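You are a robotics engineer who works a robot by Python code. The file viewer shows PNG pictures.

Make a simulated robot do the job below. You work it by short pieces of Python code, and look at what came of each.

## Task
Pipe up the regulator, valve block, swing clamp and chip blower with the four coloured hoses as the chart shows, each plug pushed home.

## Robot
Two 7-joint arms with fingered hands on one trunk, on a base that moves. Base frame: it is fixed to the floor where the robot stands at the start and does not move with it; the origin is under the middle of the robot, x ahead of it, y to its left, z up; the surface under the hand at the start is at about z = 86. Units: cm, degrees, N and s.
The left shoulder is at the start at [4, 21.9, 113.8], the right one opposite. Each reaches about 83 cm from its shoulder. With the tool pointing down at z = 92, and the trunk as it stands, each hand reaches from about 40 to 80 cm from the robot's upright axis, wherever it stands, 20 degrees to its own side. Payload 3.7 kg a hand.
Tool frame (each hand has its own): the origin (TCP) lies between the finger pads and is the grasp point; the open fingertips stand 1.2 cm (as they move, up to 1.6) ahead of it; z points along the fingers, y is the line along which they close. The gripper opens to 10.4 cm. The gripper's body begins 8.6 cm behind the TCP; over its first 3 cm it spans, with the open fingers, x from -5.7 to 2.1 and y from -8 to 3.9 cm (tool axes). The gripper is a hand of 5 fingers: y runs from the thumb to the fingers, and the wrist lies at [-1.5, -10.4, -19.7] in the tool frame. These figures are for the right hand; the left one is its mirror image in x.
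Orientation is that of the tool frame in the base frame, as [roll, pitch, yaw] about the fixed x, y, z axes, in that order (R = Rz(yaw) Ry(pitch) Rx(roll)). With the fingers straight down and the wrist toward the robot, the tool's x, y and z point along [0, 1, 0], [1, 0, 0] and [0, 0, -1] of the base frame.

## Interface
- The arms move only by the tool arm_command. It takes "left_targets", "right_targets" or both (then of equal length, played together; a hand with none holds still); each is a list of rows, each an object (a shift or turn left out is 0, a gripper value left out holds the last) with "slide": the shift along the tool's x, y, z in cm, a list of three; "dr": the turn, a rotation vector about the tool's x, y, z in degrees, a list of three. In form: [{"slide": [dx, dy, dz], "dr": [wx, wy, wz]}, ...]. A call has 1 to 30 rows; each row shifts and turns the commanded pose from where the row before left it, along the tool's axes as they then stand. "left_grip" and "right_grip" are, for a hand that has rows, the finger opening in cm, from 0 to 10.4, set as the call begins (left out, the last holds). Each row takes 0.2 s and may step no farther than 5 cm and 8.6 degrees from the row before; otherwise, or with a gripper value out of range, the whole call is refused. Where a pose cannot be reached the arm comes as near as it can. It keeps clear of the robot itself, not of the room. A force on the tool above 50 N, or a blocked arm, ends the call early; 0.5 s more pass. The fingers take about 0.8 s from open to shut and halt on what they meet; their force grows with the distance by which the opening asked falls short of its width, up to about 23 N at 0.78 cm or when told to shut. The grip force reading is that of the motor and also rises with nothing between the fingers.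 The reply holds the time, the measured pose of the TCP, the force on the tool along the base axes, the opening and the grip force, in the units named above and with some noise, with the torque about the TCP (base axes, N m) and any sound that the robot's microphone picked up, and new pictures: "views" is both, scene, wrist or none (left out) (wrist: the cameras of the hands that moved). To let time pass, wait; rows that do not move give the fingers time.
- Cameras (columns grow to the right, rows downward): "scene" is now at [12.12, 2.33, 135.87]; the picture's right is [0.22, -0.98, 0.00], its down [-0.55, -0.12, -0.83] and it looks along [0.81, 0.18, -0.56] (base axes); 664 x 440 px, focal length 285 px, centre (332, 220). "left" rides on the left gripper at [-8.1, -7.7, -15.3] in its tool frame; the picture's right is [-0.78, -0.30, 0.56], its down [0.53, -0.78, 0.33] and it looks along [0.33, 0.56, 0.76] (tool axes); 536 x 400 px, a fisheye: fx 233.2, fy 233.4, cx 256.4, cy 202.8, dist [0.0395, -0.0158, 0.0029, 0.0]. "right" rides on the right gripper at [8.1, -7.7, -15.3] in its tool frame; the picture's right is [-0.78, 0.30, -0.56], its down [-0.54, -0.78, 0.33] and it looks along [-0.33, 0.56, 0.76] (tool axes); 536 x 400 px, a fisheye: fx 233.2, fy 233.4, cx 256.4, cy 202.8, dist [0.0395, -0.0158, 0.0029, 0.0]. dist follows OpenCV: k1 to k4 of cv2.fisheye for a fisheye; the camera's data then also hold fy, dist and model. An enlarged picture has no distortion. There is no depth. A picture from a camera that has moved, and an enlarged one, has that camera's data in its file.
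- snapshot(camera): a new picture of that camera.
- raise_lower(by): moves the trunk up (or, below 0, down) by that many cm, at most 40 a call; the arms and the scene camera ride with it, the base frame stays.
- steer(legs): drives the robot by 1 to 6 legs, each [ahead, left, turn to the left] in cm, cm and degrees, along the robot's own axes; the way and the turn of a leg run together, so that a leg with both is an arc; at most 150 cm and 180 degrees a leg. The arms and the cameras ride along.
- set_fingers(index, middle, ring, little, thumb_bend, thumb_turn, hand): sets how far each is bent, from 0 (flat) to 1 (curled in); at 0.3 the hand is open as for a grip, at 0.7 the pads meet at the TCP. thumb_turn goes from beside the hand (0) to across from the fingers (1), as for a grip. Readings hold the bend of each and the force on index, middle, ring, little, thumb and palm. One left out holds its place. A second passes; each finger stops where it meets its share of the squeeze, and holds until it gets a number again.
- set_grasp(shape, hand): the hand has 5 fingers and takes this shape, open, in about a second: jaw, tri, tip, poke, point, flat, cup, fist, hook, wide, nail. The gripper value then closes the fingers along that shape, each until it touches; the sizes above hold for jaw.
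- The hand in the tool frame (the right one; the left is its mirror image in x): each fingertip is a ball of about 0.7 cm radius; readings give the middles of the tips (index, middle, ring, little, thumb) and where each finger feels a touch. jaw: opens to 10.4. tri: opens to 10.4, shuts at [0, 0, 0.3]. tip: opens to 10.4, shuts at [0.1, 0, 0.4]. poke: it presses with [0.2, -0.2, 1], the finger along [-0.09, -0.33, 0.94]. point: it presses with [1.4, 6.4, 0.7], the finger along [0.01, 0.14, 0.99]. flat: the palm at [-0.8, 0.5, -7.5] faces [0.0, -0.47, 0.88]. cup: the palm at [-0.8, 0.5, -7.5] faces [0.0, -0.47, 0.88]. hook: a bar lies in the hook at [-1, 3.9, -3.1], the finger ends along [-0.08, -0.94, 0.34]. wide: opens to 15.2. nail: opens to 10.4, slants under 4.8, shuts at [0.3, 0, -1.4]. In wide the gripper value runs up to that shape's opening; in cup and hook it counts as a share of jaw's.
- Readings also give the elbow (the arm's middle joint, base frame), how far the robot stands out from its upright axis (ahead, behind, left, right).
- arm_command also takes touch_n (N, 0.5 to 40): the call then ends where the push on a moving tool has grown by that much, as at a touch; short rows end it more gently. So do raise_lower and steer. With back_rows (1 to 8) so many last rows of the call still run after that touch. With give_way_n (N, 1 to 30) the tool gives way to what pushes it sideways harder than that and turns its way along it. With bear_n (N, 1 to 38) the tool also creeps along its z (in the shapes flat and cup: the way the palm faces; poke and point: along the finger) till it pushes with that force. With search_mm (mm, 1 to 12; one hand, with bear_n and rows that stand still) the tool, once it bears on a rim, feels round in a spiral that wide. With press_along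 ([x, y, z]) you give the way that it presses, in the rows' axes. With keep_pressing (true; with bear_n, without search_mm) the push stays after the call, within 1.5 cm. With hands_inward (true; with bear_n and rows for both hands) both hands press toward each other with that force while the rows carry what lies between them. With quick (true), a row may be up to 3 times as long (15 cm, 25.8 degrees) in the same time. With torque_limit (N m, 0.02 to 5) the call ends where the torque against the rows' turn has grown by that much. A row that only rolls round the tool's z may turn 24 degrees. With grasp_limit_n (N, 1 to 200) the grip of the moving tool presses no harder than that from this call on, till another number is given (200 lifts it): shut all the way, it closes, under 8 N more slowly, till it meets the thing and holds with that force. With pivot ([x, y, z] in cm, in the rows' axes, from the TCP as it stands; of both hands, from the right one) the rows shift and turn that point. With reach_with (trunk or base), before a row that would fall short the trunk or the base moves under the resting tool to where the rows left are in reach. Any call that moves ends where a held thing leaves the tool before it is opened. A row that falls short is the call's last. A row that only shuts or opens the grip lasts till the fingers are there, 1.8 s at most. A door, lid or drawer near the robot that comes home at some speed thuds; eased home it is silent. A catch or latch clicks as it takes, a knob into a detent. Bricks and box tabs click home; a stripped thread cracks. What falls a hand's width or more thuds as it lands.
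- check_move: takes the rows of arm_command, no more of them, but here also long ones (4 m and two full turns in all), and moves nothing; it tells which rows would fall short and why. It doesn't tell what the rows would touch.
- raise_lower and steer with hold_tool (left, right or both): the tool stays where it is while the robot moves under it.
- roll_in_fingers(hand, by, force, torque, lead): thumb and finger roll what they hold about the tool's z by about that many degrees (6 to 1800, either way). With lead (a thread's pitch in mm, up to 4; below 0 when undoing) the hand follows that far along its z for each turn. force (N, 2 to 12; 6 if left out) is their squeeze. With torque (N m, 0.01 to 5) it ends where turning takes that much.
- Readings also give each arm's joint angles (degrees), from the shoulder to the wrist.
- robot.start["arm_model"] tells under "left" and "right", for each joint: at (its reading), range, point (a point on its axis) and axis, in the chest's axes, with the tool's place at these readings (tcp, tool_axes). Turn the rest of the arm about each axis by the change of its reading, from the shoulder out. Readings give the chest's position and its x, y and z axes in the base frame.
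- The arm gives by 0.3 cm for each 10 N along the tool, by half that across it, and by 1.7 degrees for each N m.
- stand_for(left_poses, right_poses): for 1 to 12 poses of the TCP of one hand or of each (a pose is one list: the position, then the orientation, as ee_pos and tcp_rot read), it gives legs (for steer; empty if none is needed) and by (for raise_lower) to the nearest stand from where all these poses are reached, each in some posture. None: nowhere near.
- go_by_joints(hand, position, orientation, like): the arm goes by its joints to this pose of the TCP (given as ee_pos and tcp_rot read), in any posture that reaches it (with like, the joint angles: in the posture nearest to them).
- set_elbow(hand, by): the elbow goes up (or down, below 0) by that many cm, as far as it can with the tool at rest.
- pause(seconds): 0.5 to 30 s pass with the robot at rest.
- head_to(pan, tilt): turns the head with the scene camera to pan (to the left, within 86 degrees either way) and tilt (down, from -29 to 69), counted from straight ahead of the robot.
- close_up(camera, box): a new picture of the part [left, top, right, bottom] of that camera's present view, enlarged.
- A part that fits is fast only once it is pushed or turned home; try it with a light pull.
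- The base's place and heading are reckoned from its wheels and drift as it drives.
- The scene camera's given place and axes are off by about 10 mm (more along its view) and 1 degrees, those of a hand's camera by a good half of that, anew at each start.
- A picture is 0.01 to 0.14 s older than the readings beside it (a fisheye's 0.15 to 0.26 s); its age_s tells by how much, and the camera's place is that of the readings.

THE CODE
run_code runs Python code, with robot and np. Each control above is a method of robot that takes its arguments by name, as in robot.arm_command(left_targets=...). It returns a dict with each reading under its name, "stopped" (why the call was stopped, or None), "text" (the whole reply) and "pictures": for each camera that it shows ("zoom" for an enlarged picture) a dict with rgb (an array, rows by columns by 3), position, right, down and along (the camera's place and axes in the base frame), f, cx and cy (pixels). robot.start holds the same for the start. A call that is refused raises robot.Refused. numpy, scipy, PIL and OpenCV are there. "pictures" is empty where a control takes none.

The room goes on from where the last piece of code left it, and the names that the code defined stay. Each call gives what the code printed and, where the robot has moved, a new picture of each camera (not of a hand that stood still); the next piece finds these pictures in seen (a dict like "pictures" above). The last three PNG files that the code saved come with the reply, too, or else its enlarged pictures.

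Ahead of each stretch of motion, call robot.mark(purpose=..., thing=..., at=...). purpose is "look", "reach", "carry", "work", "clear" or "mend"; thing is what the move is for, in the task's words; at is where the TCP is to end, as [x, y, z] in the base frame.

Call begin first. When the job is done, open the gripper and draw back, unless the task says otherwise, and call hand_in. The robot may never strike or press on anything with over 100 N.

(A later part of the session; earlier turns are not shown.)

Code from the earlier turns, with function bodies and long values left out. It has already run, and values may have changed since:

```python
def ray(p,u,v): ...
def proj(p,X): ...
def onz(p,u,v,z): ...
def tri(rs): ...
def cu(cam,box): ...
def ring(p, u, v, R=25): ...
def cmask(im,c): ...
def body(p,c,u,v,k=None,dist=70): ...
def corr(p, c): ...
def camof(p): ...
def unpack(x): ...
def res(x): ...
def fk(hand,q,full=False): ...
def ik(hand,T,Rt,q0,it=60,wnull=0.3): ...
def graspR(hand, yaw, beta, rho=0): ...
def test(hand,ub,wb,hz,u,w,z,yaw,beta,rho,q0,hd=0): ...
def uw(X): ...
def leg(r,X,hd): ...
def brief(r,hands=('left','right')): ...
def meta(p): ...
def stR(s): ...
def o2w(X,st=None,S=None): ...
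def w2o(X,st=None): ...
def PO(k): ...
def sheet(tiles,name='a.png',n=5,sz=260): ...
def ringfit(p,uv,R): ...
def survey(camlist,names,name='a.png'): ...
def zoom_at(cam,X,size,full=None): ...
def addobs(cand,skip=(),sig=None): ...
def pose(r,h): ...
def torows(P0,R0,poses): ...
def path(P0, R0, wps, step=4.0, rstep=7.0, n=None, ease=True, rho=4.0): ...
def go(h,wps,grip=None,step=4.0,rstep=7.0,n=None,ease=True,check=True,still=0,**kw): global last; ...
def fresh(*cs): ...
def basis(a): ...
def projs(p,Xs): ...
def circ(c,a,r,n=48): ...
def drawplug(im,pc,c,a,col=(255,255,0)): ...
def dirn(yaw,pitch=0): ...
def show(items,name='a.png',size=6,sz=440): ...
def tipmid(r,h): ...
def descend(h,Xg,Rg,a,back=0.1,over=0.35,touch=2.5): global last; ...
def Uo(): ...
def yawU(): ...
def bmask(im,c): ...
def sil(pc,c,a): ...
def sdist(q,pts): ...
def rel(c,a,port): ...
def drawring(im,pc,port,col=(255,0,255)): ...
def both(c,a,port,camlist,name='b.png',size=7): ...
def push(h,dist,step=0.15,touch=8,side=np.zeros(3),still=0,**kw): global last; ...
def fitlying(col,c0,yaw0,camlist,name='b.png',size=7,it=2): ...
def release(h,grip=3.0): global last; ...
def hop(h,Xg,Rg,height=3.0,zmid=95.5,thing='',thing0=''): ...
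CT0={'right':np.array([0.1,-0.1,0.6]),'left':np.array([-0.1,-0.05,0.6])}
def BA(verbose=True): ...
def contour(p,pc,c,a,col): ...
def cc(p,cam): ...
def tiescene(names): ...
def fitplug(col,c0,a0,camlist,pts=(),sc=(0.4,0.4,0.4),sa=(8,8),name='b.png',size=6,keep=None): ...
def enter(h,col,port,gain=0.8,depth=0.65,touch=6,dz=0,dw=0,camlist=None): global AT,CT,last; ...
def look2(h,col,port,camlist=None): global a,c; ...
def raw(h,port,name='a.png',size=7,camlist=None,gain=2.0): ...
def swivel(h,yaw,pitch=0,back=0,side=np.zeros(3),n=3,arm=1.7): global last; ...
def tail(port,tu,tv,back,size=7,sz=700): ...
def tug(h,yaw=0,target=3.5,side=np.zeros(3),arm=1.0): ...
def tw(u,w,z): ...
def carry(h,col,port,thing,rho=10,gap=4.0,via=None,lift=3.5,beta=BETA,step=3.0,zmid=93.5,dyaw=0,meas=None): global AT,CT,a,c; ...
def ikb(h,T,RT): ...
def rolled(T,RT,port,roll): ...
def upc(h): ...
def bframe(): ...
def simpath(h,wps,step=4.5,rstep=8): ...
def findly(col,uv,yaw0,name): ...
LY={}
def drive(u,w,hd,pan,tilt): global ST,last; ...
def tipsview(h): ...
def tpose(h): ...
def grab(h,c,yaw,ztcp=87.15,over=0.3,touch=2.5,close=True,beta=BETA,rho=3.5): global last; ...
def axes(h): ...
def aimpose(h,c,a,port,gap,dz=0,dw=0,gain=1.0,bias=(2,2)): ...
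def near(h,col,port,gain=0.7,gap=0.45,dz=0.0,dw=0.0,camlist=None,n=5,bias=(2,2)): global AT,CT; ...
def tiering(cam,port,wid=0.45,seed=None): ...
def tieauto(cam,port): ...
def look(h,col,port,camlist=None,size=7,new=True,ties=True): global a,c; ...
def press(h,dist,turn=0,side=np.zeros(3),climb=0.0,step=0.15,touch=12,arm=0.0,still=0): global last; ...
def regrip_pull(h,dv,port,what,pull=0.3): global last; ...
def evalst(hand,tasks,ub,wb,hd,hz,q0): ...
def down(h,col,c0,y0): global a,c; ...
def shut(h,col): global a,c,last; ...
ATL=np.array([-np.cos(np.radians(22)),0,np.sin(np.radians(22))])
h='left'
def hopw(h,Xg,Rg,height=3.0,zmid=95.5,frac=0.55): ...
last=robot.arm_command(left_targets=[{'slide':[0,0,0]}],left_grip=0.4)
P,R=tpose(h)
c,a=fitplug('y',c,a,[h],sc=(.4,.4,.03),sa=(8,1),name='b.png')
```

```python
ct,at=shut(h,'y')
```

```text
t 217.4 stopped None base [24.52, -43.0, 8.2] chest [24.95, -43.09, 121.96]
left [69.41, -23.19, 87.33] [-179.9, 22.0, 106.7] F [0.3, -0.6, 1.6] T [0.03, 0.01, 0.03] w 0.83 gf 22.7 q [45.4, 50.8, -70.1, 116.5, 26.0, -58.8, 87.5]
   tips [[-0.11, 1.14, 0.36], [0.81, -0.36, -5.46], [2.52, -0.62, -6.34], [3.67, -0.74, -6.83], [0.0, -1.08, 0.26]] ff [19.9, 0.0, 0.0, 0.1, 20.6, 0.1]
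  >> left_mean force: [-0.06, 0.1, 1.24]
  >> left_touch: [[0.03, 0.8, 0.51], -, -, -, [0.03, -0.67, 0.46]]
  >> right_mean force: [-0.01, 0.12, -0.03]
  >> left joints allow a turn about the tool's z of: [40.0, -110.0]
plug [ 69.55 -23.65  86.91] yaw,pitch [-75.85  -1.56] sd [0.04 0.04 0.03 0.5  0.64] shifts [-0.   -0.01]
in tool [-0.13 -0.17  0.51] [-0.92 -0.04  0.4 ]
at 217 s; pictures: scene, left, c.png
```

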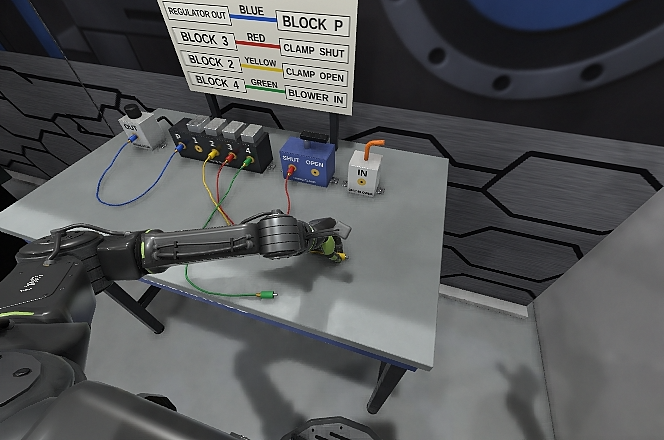

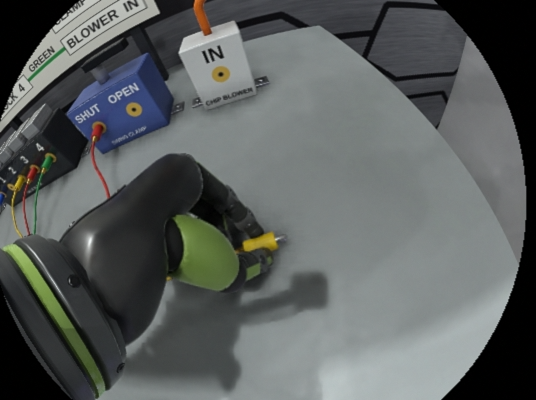

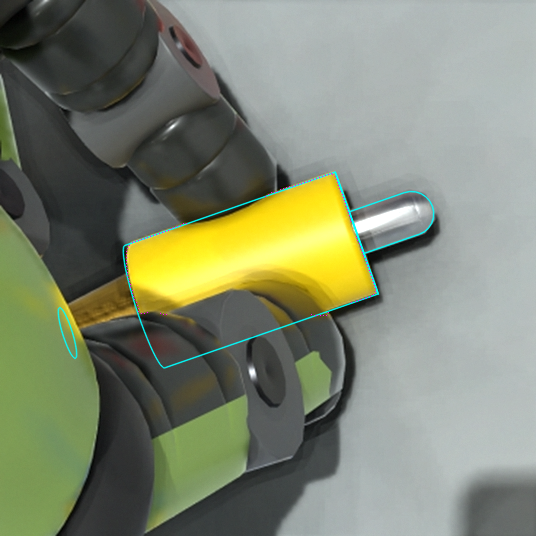

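```python
for rho in (12,16,22):
    Ri=graspR(h,yawU()+3,22,rho); T=PO('OPEN')-Ri@(ct+at*2.21)
    print(rho, ikb(h,T,Ri))
TIE=['IN','1']
ok=carry(h,'y','OPEN','right plug of the yellow hose',rho=14,gap=3.0,via=[(tw(74.5,-25,93.5),0.55)],dyaw=3,meas=(ct+[0.1,0,0.1],ATL))
if ok: look(h,'y','OPEN',new=False)
```

```text
12 (array([ 63.,  21., -54.,  56.,  23., -91., 126.]), np.float64(0.0), 24)
16 (array([ 63.,  22., -53.,  57.,  27., -89., 126.]), np.float64(0.0), 26)
22 (array([ 63.,  24., -52.,  57.,  33., -87., 126.]), np.float64(0.0), 28)
17 every row is in reach
left fingertips at the last pose, as now bent (base frame): [[84.4, -6.2, 90.6], [81.4, -6.8, 95.9], [79.6, -7.5, 96.1], [78.5, -7.7, 96.2], [84.7, -8.3, 91.2]]
rows 17 miss [-0.03 -0.16 -0.05] [-0.23 -0.05 -0.  ]
t 221.3 stopped None base [24.52, -43.0, 8.2] chest [25.01, -43.1, 122.03]
left [84.29, -7.24, 91.29] [-164.7, 21.3, -163.3] F [1.0, 0.4, -0.7] T [0.02, 0.0, -0.02] w 0.79 gf 22.8 q [59.4, 26.7, -54.3, 69.2, 26.8, -95.5, 130.7]
   tips [[-0.11, 1.14, 0.36], [0.77, -0.15, -5.86], [2.47, -0.33, -6.55], [3.7, -0.61, -7.06], [0.0, -1.08, 0.26]] ff [19.2, 0.0, 0.0, 0.1, 19.7, 0.0]
  >> left_touch: [[-0.01, 0.64, 0.55], -, -, -, [0.04, -0.63, 0.44]]
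  >> left joints allow a turn about the tool's z of: [200.0, -60.0]
ring shift left [-0.21 -0.17 -0.07] extent ratio 0.96
scene shifts [0.01 0.04 0.03] [0.04 0.03 0.05]
plug [84.64 -7.33 90.43] yaw,pitch [ 8.16 -0.97] sd [0.04 0.03 0.06 0.68 1.39] shifts [-0.    0.02 -0.01 -0.02]
pin tip - port (along,left,up) [-2.98 -0.12 -0.45] yaw err 0.1 pitch -1.0
in tool [-0.03  0.01  0.75] [-0.92 -0.04  0.4 ] was [-0.03 -0.17  0.61] [-0.93  0.    0.37]
at 221 s; pictures: scene, left, a.png, b.png
```

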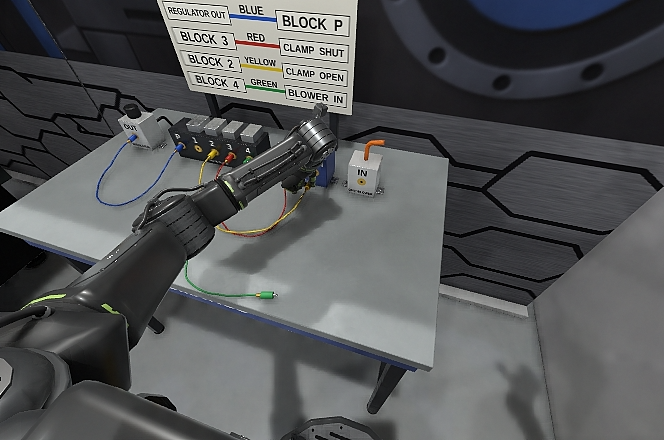

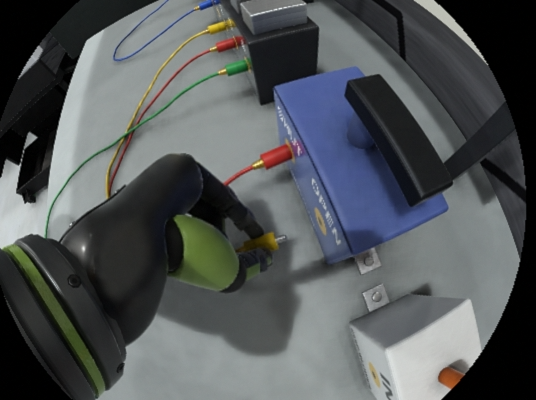

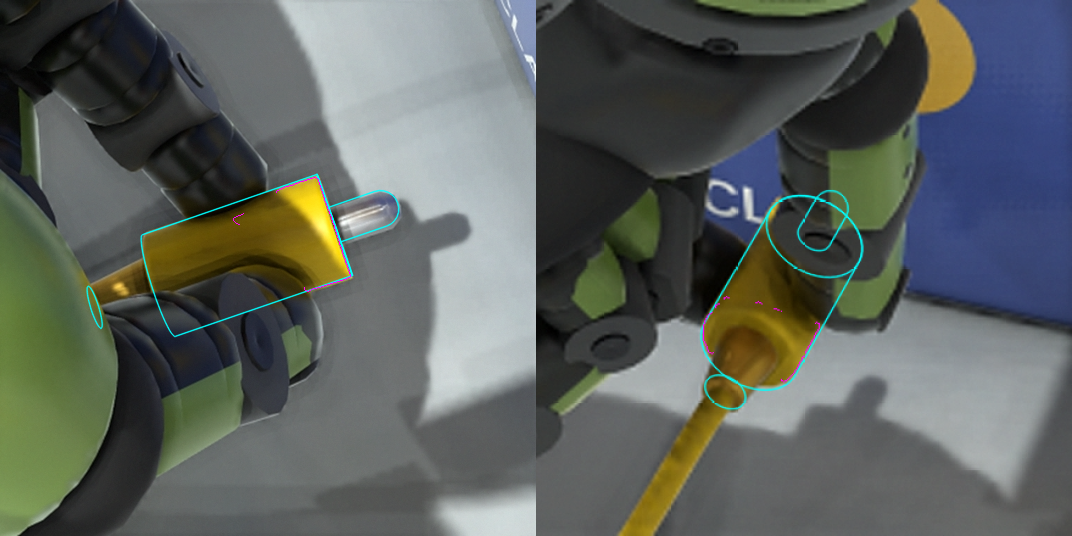

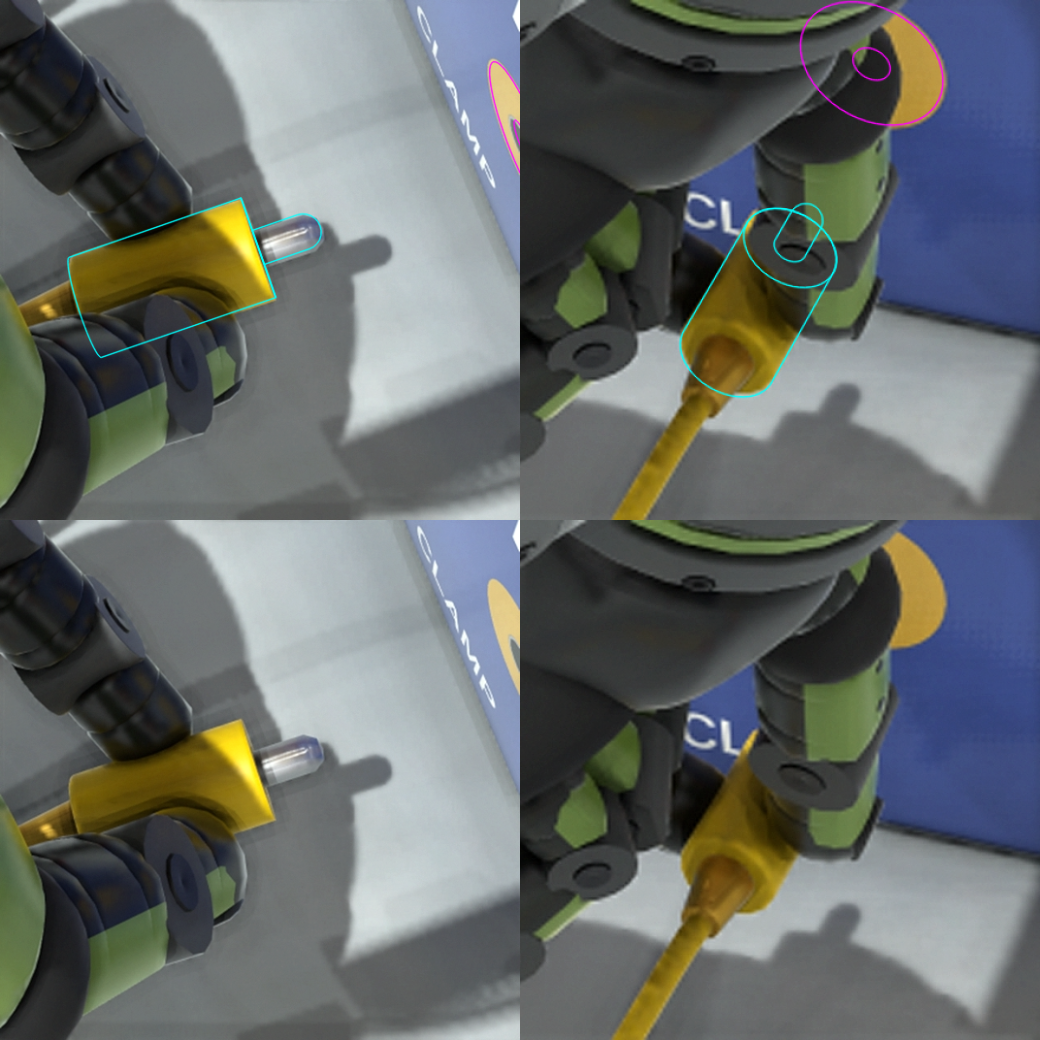

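```python
near(h,'y','OPEN',gain=0.7,bias=(2.5,2),n=4)
```

```text
rows 4 miss [ 0.16  0.   -0.09] [ 0.17 -0.25 -0.35]
t 222.6 stopped None base [24.52, -43.0, 8.2] chest [25.04, -43.12, 122.03]
left [86.97, -6.82, 91.7] [-165.0, 20.5, -162.5] F [-0.6, -0.2, -0.3] T [-0.01, 0.0, -0.01] w 0.79 gf 23.0 q [63.4, 22.0, -54.2, 58.2, 26.4, -92.6, 127.5]
   tips [[-0.11, 1.14, 0.36], [0.77, -0.15, -5.86], [2.47, -0.33, -6.55], [3.7, -0.61, -7.06], [0.0, -1.08, 0.26]] ff [19.2, 0.0, 0.0, 0.0, 19.7, 0.0]
  >> left_touch: [[-0.02, 0.69, 0.44], -, -, -, [0.04, -0.74, 0.4]]
  >> left joints allow a turn about the tool's z of: [110.0, -30.0]
ring shift left [ 0.27 -0.03 -0.  ] extent ratio 0.13
ring shift left [-0.44 -0.2  -0.04] extent ratio 0.94
scene shifts [0.01 0.04 0.02] [0.04 0.03 0.04]
plug [87.02 -6.99 90.97] yaw,pitch [ 9.47 -1.35] sd [0.03 0.03 0.05 0.52 1.  ] shifts [-0.07  0.03  0.05 -0.11]
pin tip - port (along,left,up) [-0.58 -0.07  0.08] yaw err 1.4 pitch -1.4
in tool [-0.16 -0.13  0.74] [-0.92 -0.04  0.39] was [-0.03  0.01  0.75] [-0.92 -0.04  0.4 ]
at 223 s; pictures: scene, left, a.png, b.png
```

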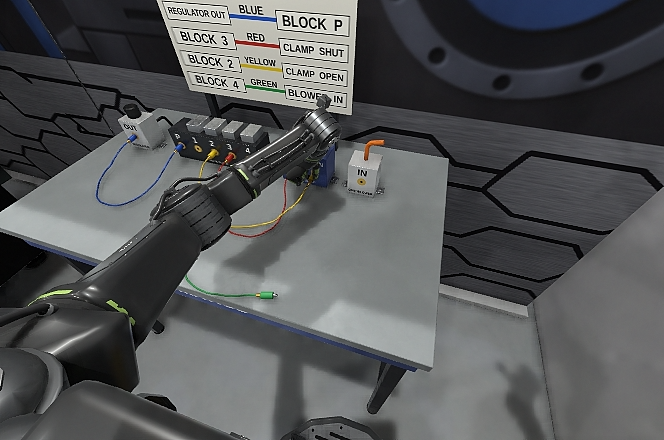

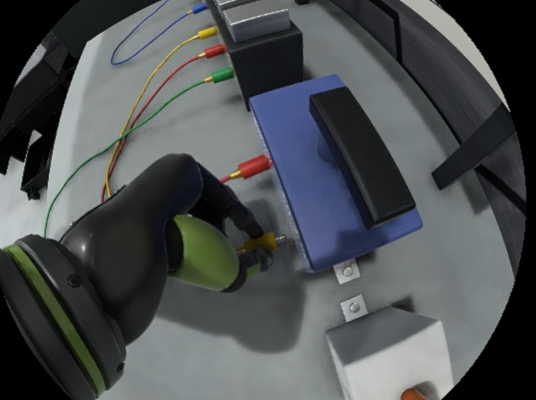

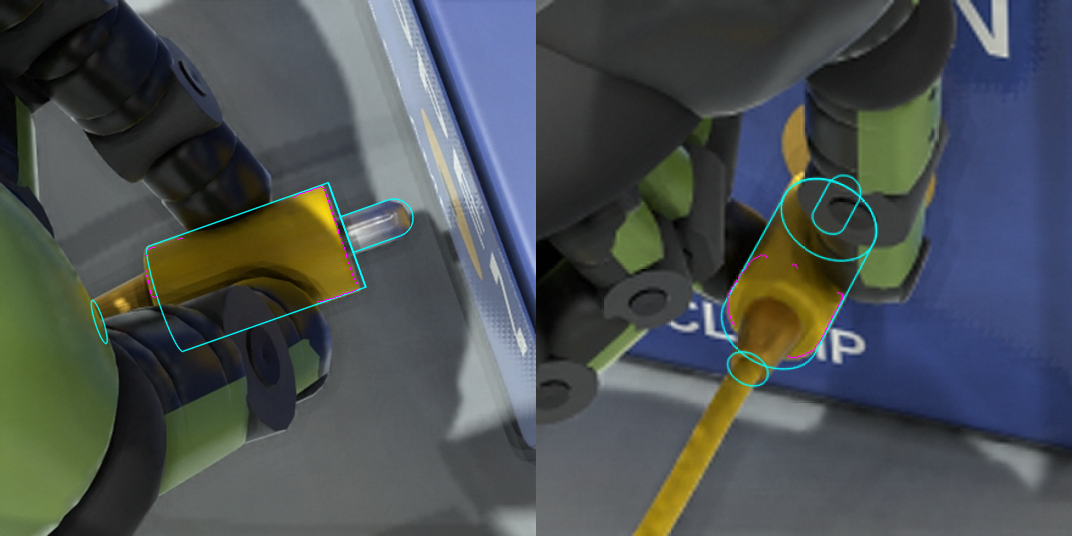

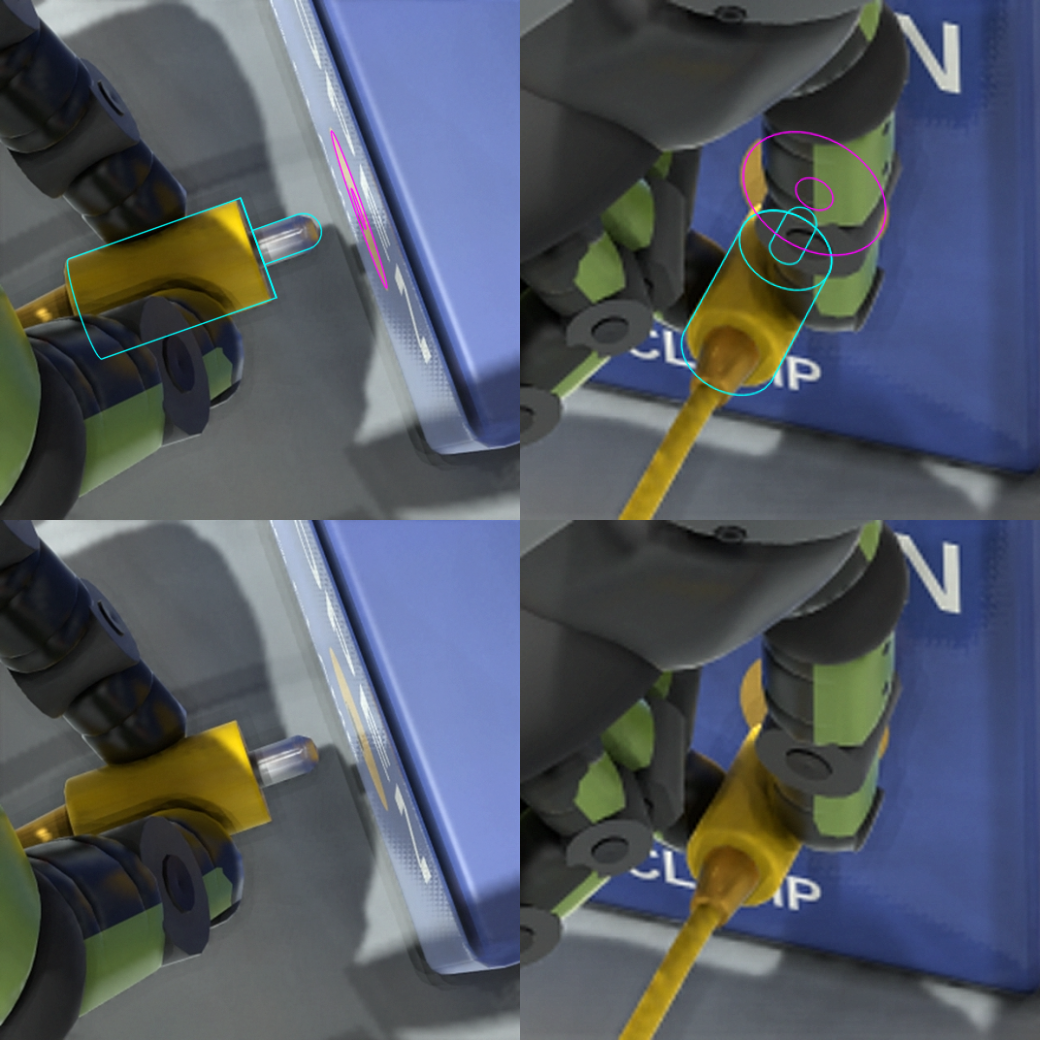

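```python
P,R=pose(last,'left')
robot.mark(purpose='work',thing='right plug of the yellow hose into clamp port OPEN',at=[float(v) for v in P+Uo()*1.6])
press('left',1.2,turn=1.0,side=np.array([0,0,-0.02]),touch=6)
raw('left','OPEN',gain=1.8)
```

```text
t 224.8 stopped stopped in row 8 (left hand): the force on the tool changed by as much as was asked; the commanded pose now lies on the row's line, as far along as the tool got base [24.52, -43.0, 8.2] chest [25.03, -43.11, 122.03]
left [87.64, -6.68, 91.58] [-165.1, 19.8, -161.4] F [-1.2, 0.2, -0.2] T [0.0, 0.0, 0.02] w 0.78 gf 23.5 q [64.9, 19.8, -54.1, 53.2, 26.0, -91.9, 126.7]
   tips [[-0.11, 1.14, 0.36], [0.77, -0.15, -5.86], [2.47, -0.33, -6.55], [3.7, -0.61, -7.06], [0.0, -1.08, 0.26]] ff [19.6, 0.0, 0.0, 0.1, 19.1, 0.0]
  >> left_touch: [[-0.05, 0.69, 0.49], -, -, -, [0.03, -0.75, 0.42]]
  >> left joints allow a turn about the tool's z of: [110.0, -30.0]
  >> stopped in row 8 (left hand): the force on the tool changed by as much as was asked; the commanded pose now lies on the row's line, as far along as the tool got
went (u,index,up) [ 0.68  0.07 -0.11] F [-1.16  0.4  -0.11]
at 225 s; pictures: scene, left, a.png
```

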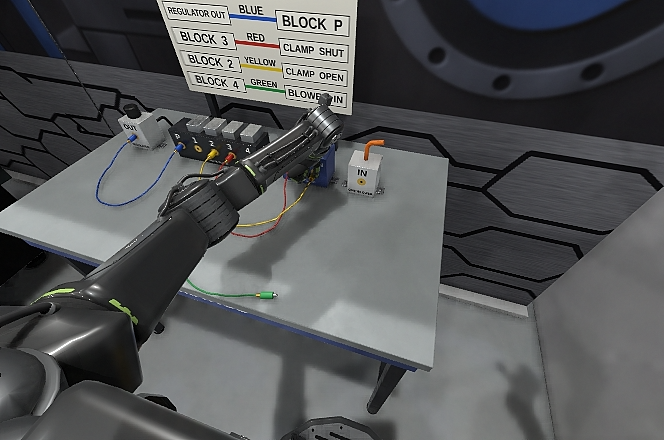

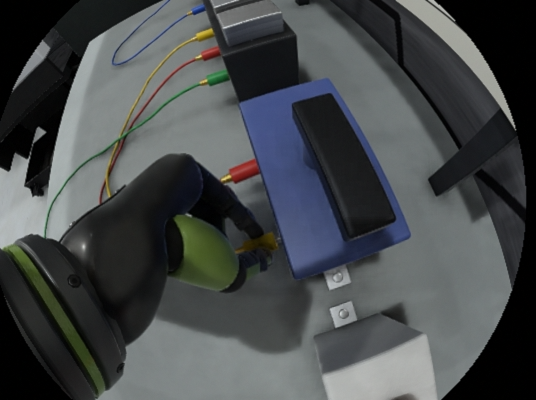

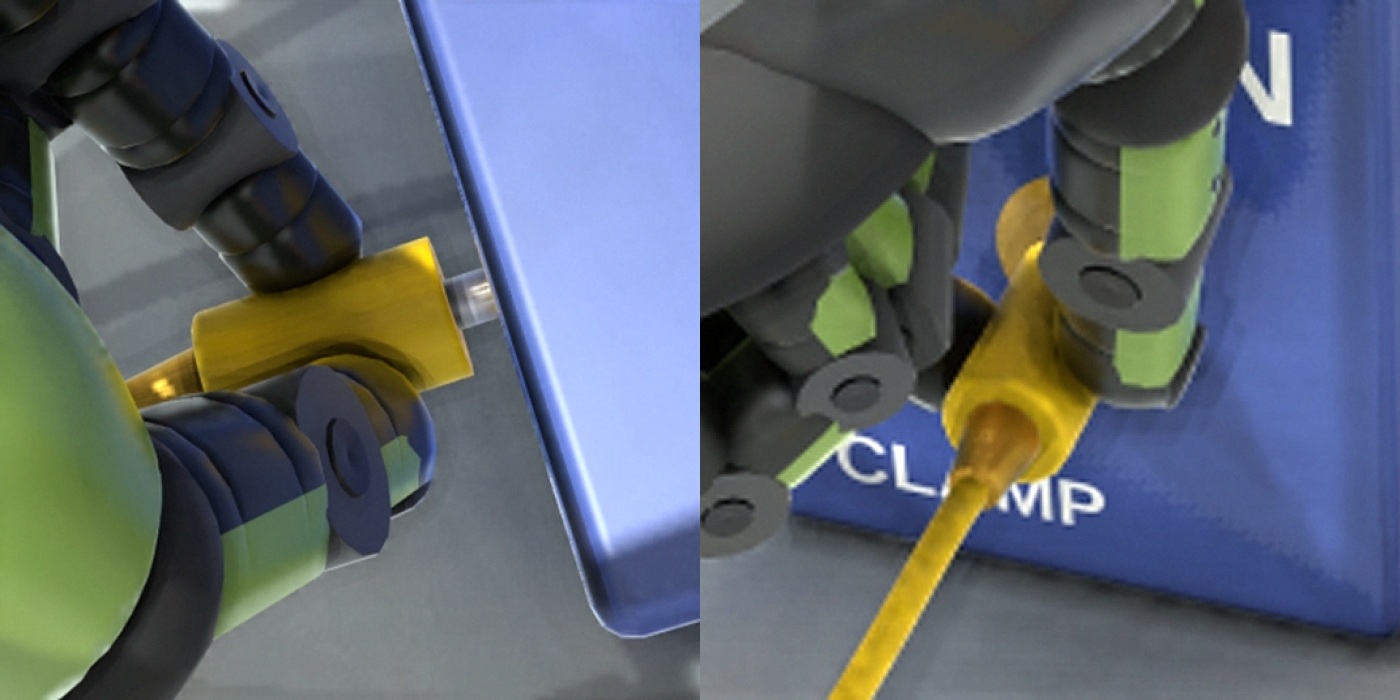

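```python
look('left','y','OPEN',new=False,ties=False)
```

```text
scene shifts [0.01 0.04 0.03] [0.04 0.03 0.04]
plug [88.05 -6.73 90.77] yaw,pitch [ 9.98 -2.13] sd [0.03 0.03 0.05 0.33 0.78] shifts [ 0.02  0.01 -0.02  0.01]
pin tip - port (along,left,up) [ 0.47  0.07 -0.16] yaw err 1.9 pitch -2.1
in tool [0.09 0.01 0.89] [-0.92 -0.05  0.4 ] was [-0.03  0.01  0.75] [-0.92 -0.04  0.4 ]
at 225 s; pictures: a.png, b.png
```

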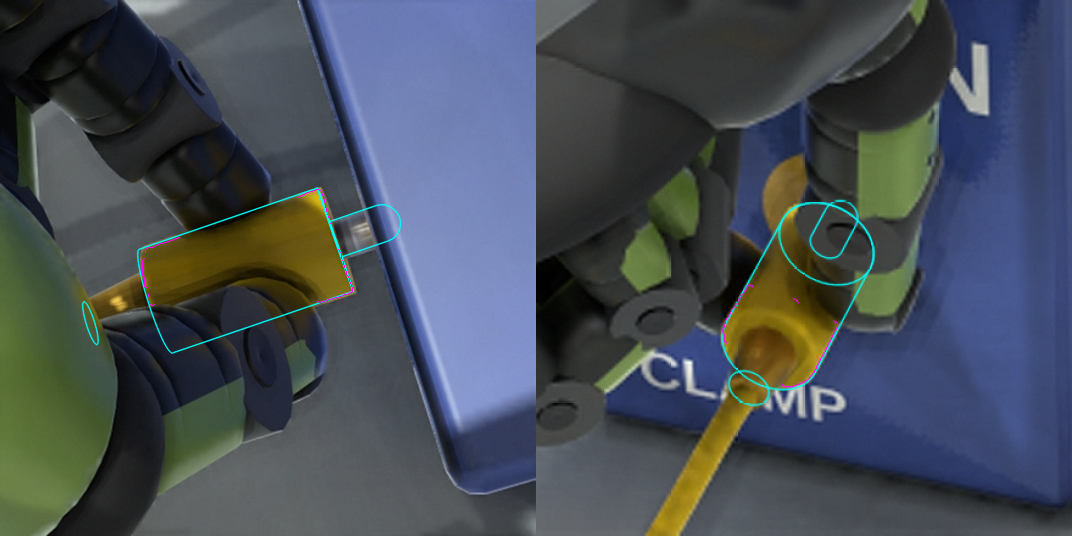

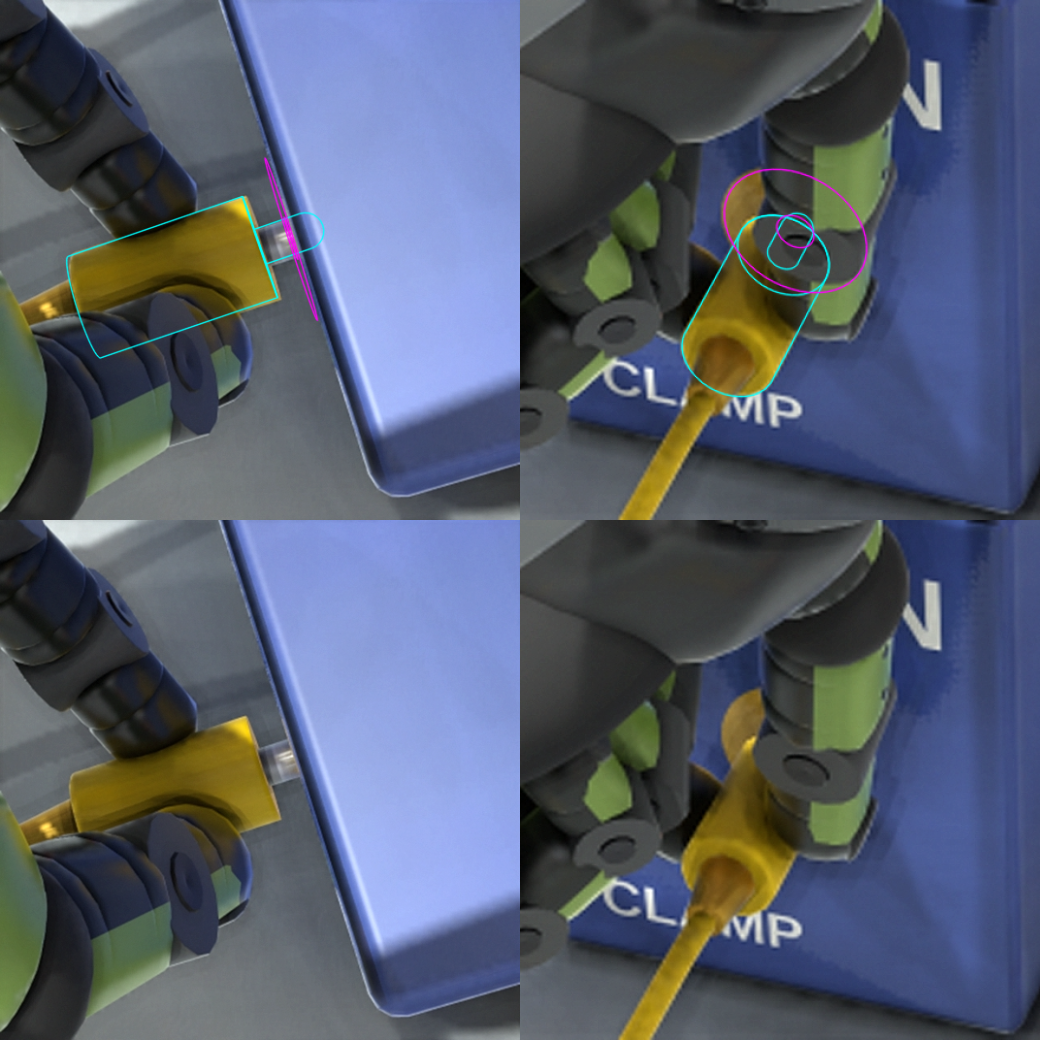

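```python
press('left',1.2,turn=4.5,arm=1.2,climb=0.13,touch=11)
raw('left','OPEN',gain=1.8)
```

```text
t 226.6 stopped stopped in row 7 (left hand): the force on the tool changed by as much as was asked; the commanded pose now lies on the row's line, as far along as the tool got base [24.52, -43.01, 8.1] chest [24.9, -43.01, 121.92]
left [87.82, -6.57, 91.73] [-165.2, 18.8, -158.6] F [-5.8, 0.9, 0.3] T [0.0, 0.01, -0.04] w 0.77 gf 22.6 q [66.5, 17.3, -53.8, 48.1, 25.5, -92.4, 127.4]
   tips [[-0.11, 1.14, 0.36], [0.77, -0.15, -5.86], [2.47, -0.33, -6.55], [3.7, -0.61, -7.06], [0.12, -1.16, 0.17]] ff [20.1, 0.0, 0.0, 0.0, 19.6, 0.0]
  >> left_touch: [[0.01, 0.82, 0.56], -, -, -, [0.08, -0.59, 0.36]]
  >> left joints allow a turn about the tool's z of: [120.0, -20.0]
  >> stopped in row 7 (left hand): the force on the tool changed by as much as was asked; the commanded pose now lies on the row's line, as far along as the tool got
went (u,index,up) [0.19 0.04 0.17] F [-5.62  1.58  0.7 ]
at 227 s; pictures: scene, left, a.png
```

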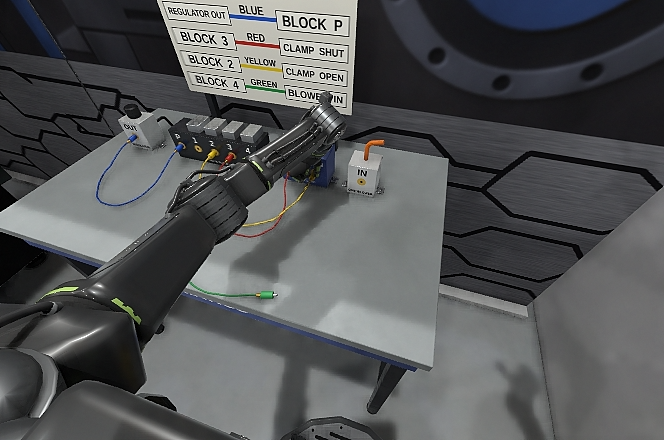

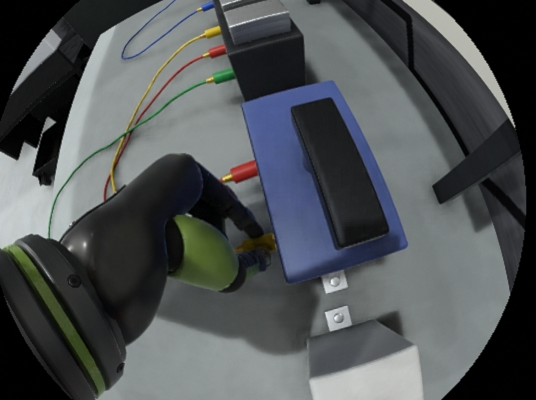

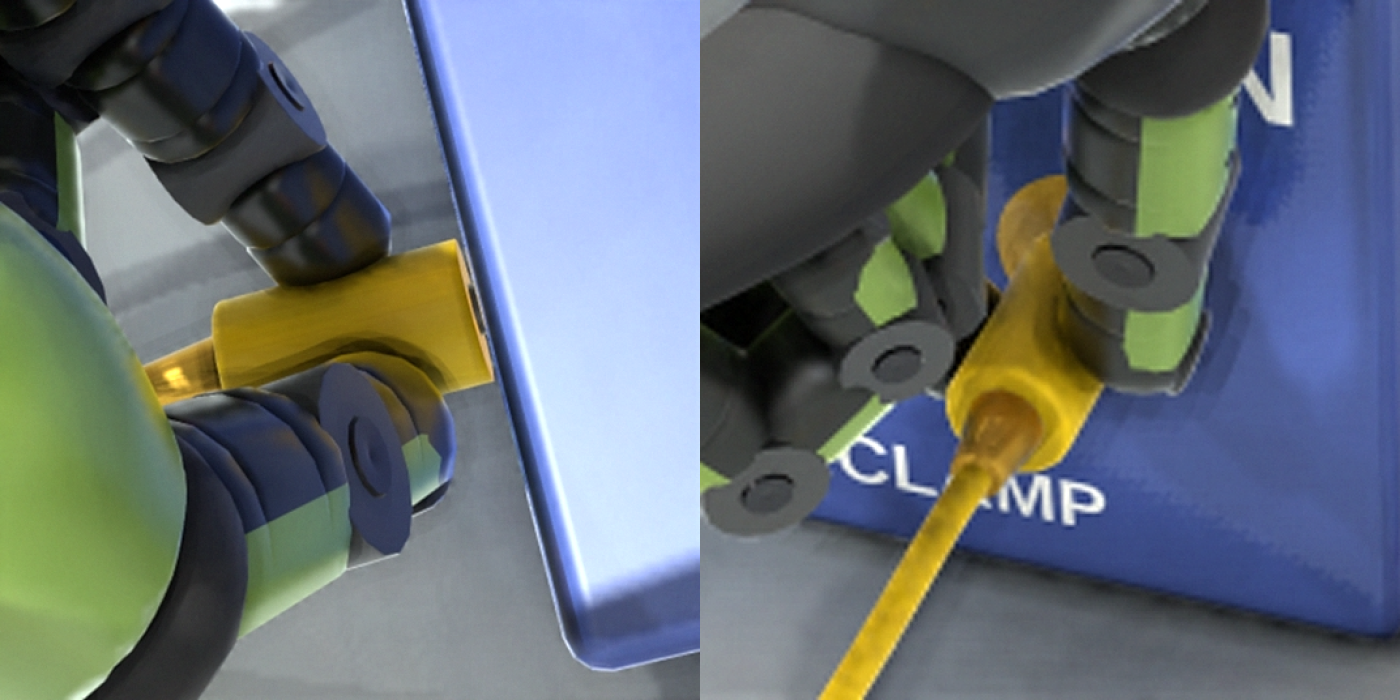

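```python
press('left',0.9,turn=2.0,arm=0.8,climb=0.04,step=0.12,touch=12)
raw('left','OPEN',gain=1.8)
```

```text
t 228.7 stopped None base [24.51, -43.01, 8.2] chest [24.67, -43.18, 121.94]
left [88.54, -6.63, 91.64] [-165.5, 18.2, -156.4] F [-14.9, -1.2, 0.0] T [-0.01, 0.09, 0.0] w 0.77 gf 23.0 q [68.7, 14.0, -53.8, 40.5, 25.0, -91.1, 127.1]
   tips [[-0.08, 1.11, 0.46], [0.77, -0.15, -5.86], [2.47, -0.33, -6.55], [3.7, -0.61, -7.06], [0.25, -1.03, 0.2]] ff [20.6, 0.0, 0.1, 0.0, 20.1, 0.1]
  >> left_touch: [[-0.09, 0.85, 0.47], -, -, -, [0.15, -0.66, 0.37]]
  >> left joints allow a turn about the tool's z of: [120.0, -10.0]
  >> heard: snap
went (u,index,up) [ 0.7  -0.13 -0.13] F [-14.92   0.87   0.22]
at 229 s; pictures: scene, left, a.png
```

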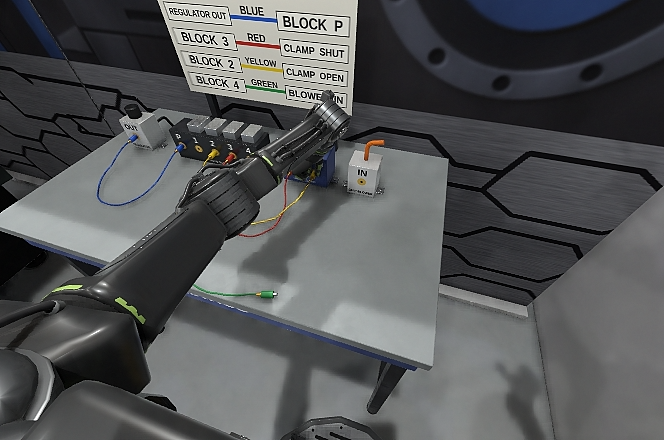

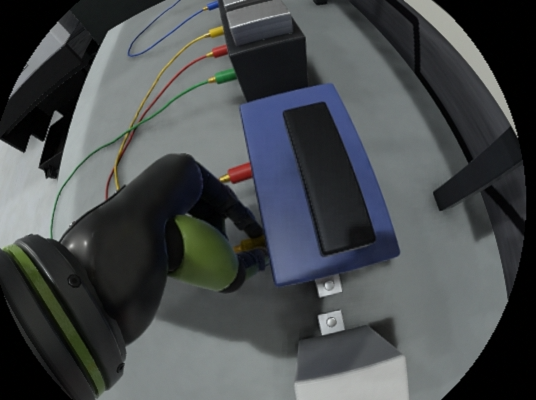

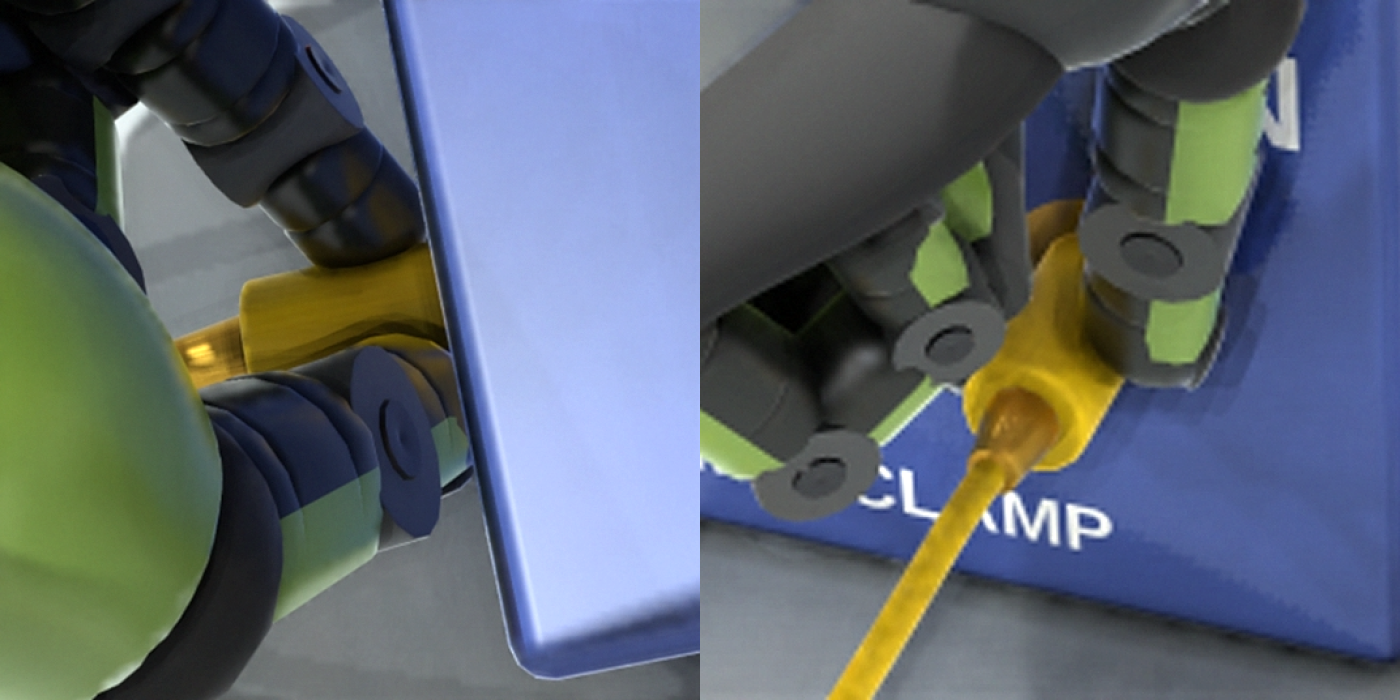

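```python
P,R=pose(last,'left')
robot.mark(purpose='work',thing='light pull on the yellow plug in clamp port OPEN',at=[float(v) for v in P-Uo()*0.7])
press('left',-1.25,turn=-5.5,arm=1.0,climb=-0.15,step=0.23,touch=None,still=2)
raw('left','OPEN',gain=1.8)
tiescene(TIE); LY['gR']=findly('g',(267,294),-64,'b.png'); print(LY['gR'], w2o(LY['gR'][0]), LY['gR'][1]+yawU())
```

```text
t 230.5 stopped None base [24.53, -43.0, 8.1] chest [25.13, -43.05, 121.98]
left [87.9, -6.69, 91.65] [-164.9, 20.3, -161.9] F [5.8, -0.1, -0.7] T [0.02, -0.08, -0.06] w 0.75 gf 23.1 q [64.4, 19.9, -53.4, 53.7, 25.2, -91.5, 126.2]
   tips [[-0.14, 1.15, 0.38], [0.77, -0.15, -5.86], [2.47, -0.33, -6.55], [3.7, -0.61, -7.06], [-0.4, -1.08, 0.35]] ff [19.0, 0.0, 0.1, 0.0, 19.6, 0.1]
  >> left_mean force: [4.47, -0.33, -1.06]
  >> left_touch: [[-0.08, 0.68, 0.48], -, -, -, [-0.36, -0.76, 0.45]]
  >> right_mean force: [-0.17, -0.45, 0.13]
  >> left joints allow a turn about the tool's z of: [110.0, -30.0]
went (u,index,up) [-0.64  0.03  0.02] F [ 4.38 -0.67 -1.26]
scene shifts [0.02 0.04 0.03] [0.05 0.03 0.05]
plug [ 53.94 -14.02  86.78] yaw,pitch [-64.19  -0.03] sd [0.04 0.05 0.02 0.5  0.3 ] shifts [ 0.   -0.01]
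plug [ 53.94 -14.03  86.79] yaw,pitch [-64.2   -0.01] sd [0.04 0.05 0.02 0.55 0.3 ] shifts [ 0.   -0.02]
plug [ 53.94 -14.02  86.78] yaw,pitch [-64.18  -0.02] sd [0.04 0.05 0.02 0.5  0.3 ] shifts [ 0.   -0.01]
g table frame 52.1 -22.1 yaw -72.2
(array([ 54.69, -14.73,  86.78]), np.float64(-72.2126031761982)) [ 53.94 -14.02  86.78] -64.18208067323685
at 230 s; pictures: scene, left, a.png, b.png
```

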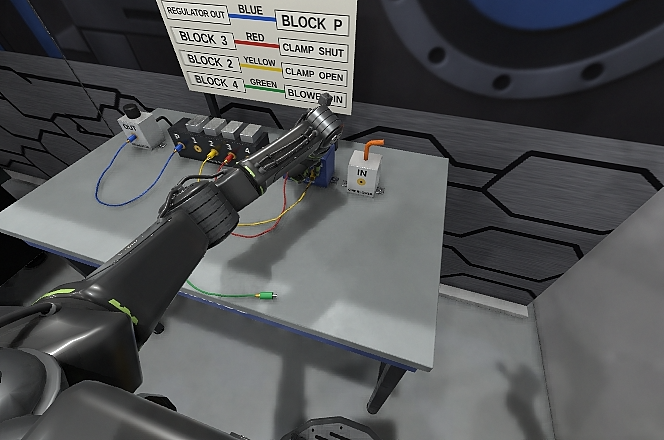

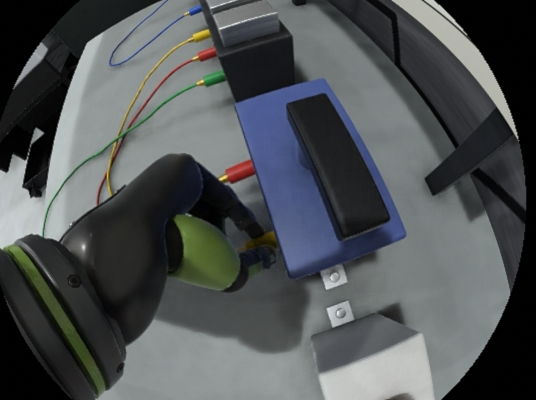

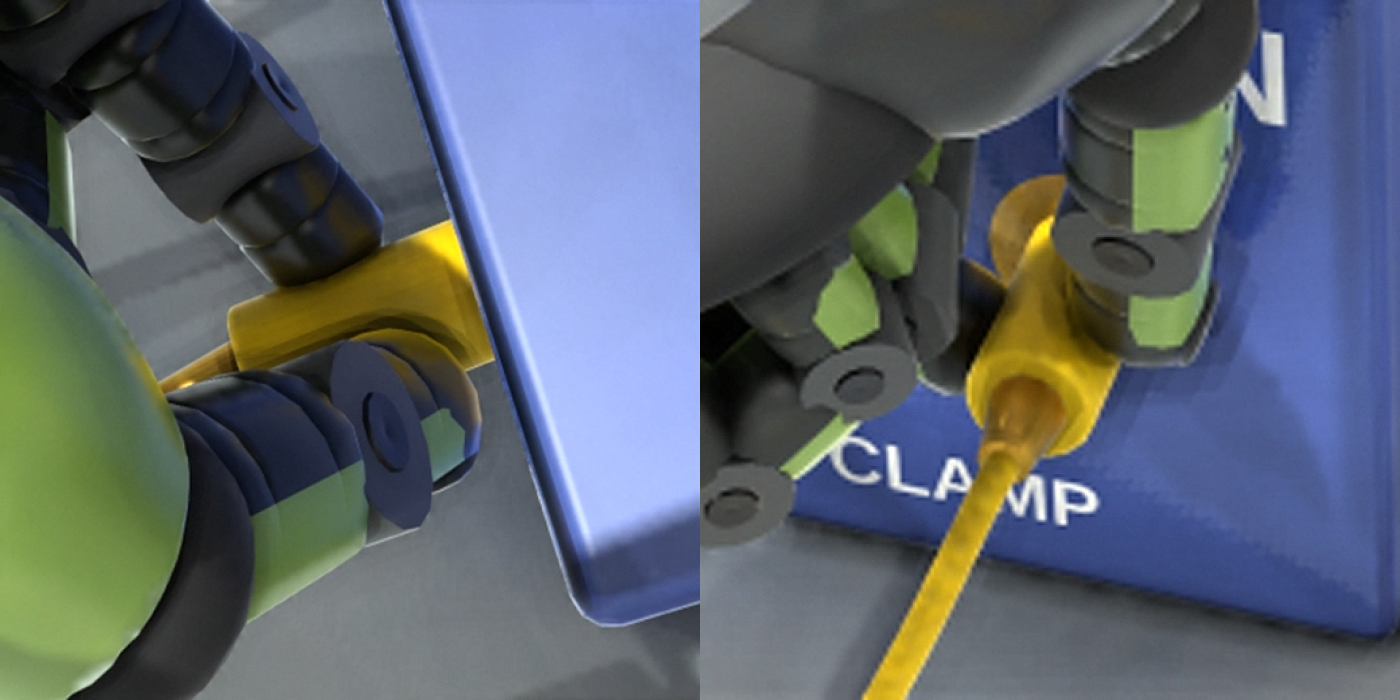

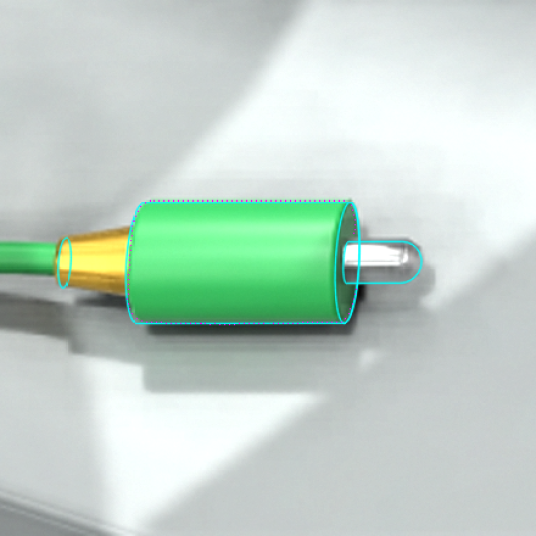

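```python
c0=w2o(LY['gR'][0]); y0=LY['gR'][1]+yawU()
for dy in (0,-3,-6):
    Rg=graspR(h,y0+dy,22,0); Xg=c0-Rg@CT0[h]; Xg[2]=87.25
    print(dy,'grasp',ikb(h,Xg,Rg),'pre',ikb(h,Xg+[0,0,3.4],Rg))
Rg=graspR(h,y0,22,0); Xg=c0-Rg@CT0[h]; Xg[2]=87.25
wps=hopw(h,Xg,Rg)+[(Xg-[0,0,0.3],Rg)]
go(h,wps,step=3.5,rstep=7,check='only')
simpath(h,wps)
for rho in (14,22,28,35):
  for dyaw in (3,10):
    Ri=graspR(h,yawU()+dyaw,22,rho); T=PO('IN')-Ri@(ct+at*2.21)+Uo()*1.5
    print(rho,dyaw, ikb(h,T,Ri))
```

```text
0 grasp (array([ 18.,  83., -64., 139.,   4., -50., 112.]), np.float64(0.0), 5) pre (array([ 21.,  87., -61., 144.,  11., -51., 110.]), np.float64(0.0), 0)
-3 grasp (array([ 18.,  84., -63., 139.,   5., -46., 110.]), np.float64(0.0), 5) pre (array([ 21.,  88., -61., 143.,  12., -47., 107.]), np.float64(0.0), 1)
-6 grasp (array([ 19.,  85., -63., 138.,   7., -42., 107.]), np.float64(0.0), 6) pre (array([ 21.,  89., -60., 142.,  14., -43., 104.]), np.float64(0.0), 2)
16 left hand would fall short: row 13 (row 13: joint 4 at its end (1 is at the shoulder); short by 2.6 cm and 5.0 degrees; another posture of the arm reaches the last pose; with reach_with the robot looks for a place from which the rows are in reach)
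left fingertips at the last pose, as now bent (base frame): [[54.7, -13.5, 86.8], [52.2, -11.2, 92.2], [51.2, -9.7, 92.2], [50.4, -8.6, 92.2], [52.8, -14.7, 87.0]]
0 [ 65.  22. -53.  59.  26. -95. 127.] 0.0 20
4 [ 53.  43. -53. 101.  31. -95. 118.] 0.0 20
8 [ 39.  68. -53. 133.  32. -78. 110.] 0.0 11
12 [ 19.  85. -63. 141.   6. -50. 111.] 0.0 3
13 [ 18.  83. -64. 139.   3. -50. 112.] 0.0 5
14 3 (array([ 68.,   2., -57.,  40.,  22., -90., 133.]), np.float64(0.0), 25)
14 10 (array([ 70.,  -3., -56.,  31.,  21., -90., 138.]), np.float64(0.0), 20)
22 3 (array([ 66.,   6., -53.,  45.,  26., -89., 133.]), np.float64(0.0), 26)
22 10 (array([ 67.,   3., -52.,  41.,  24., -90., 139.]), np.float64(0.0), 25)
28 3 (array([ 65.,   8., -50.,  48.,  29., -87., 132.]), np.float64(0.0), 28)
28 10 (array([ 65.,   6., -49.,  46.,  27., -89., 139.]), np.float64(0.0), 26)
35 3 (array([ 63.,  11., -46.,  51.,  33., -85., 131.]), np.float64(0.0), 30)
35 10 (array([ 63.,   9., -46.,  50.,  31., -87., 139.]), np.float64(0.0), 28)
at 230 s; pictures: scene
```

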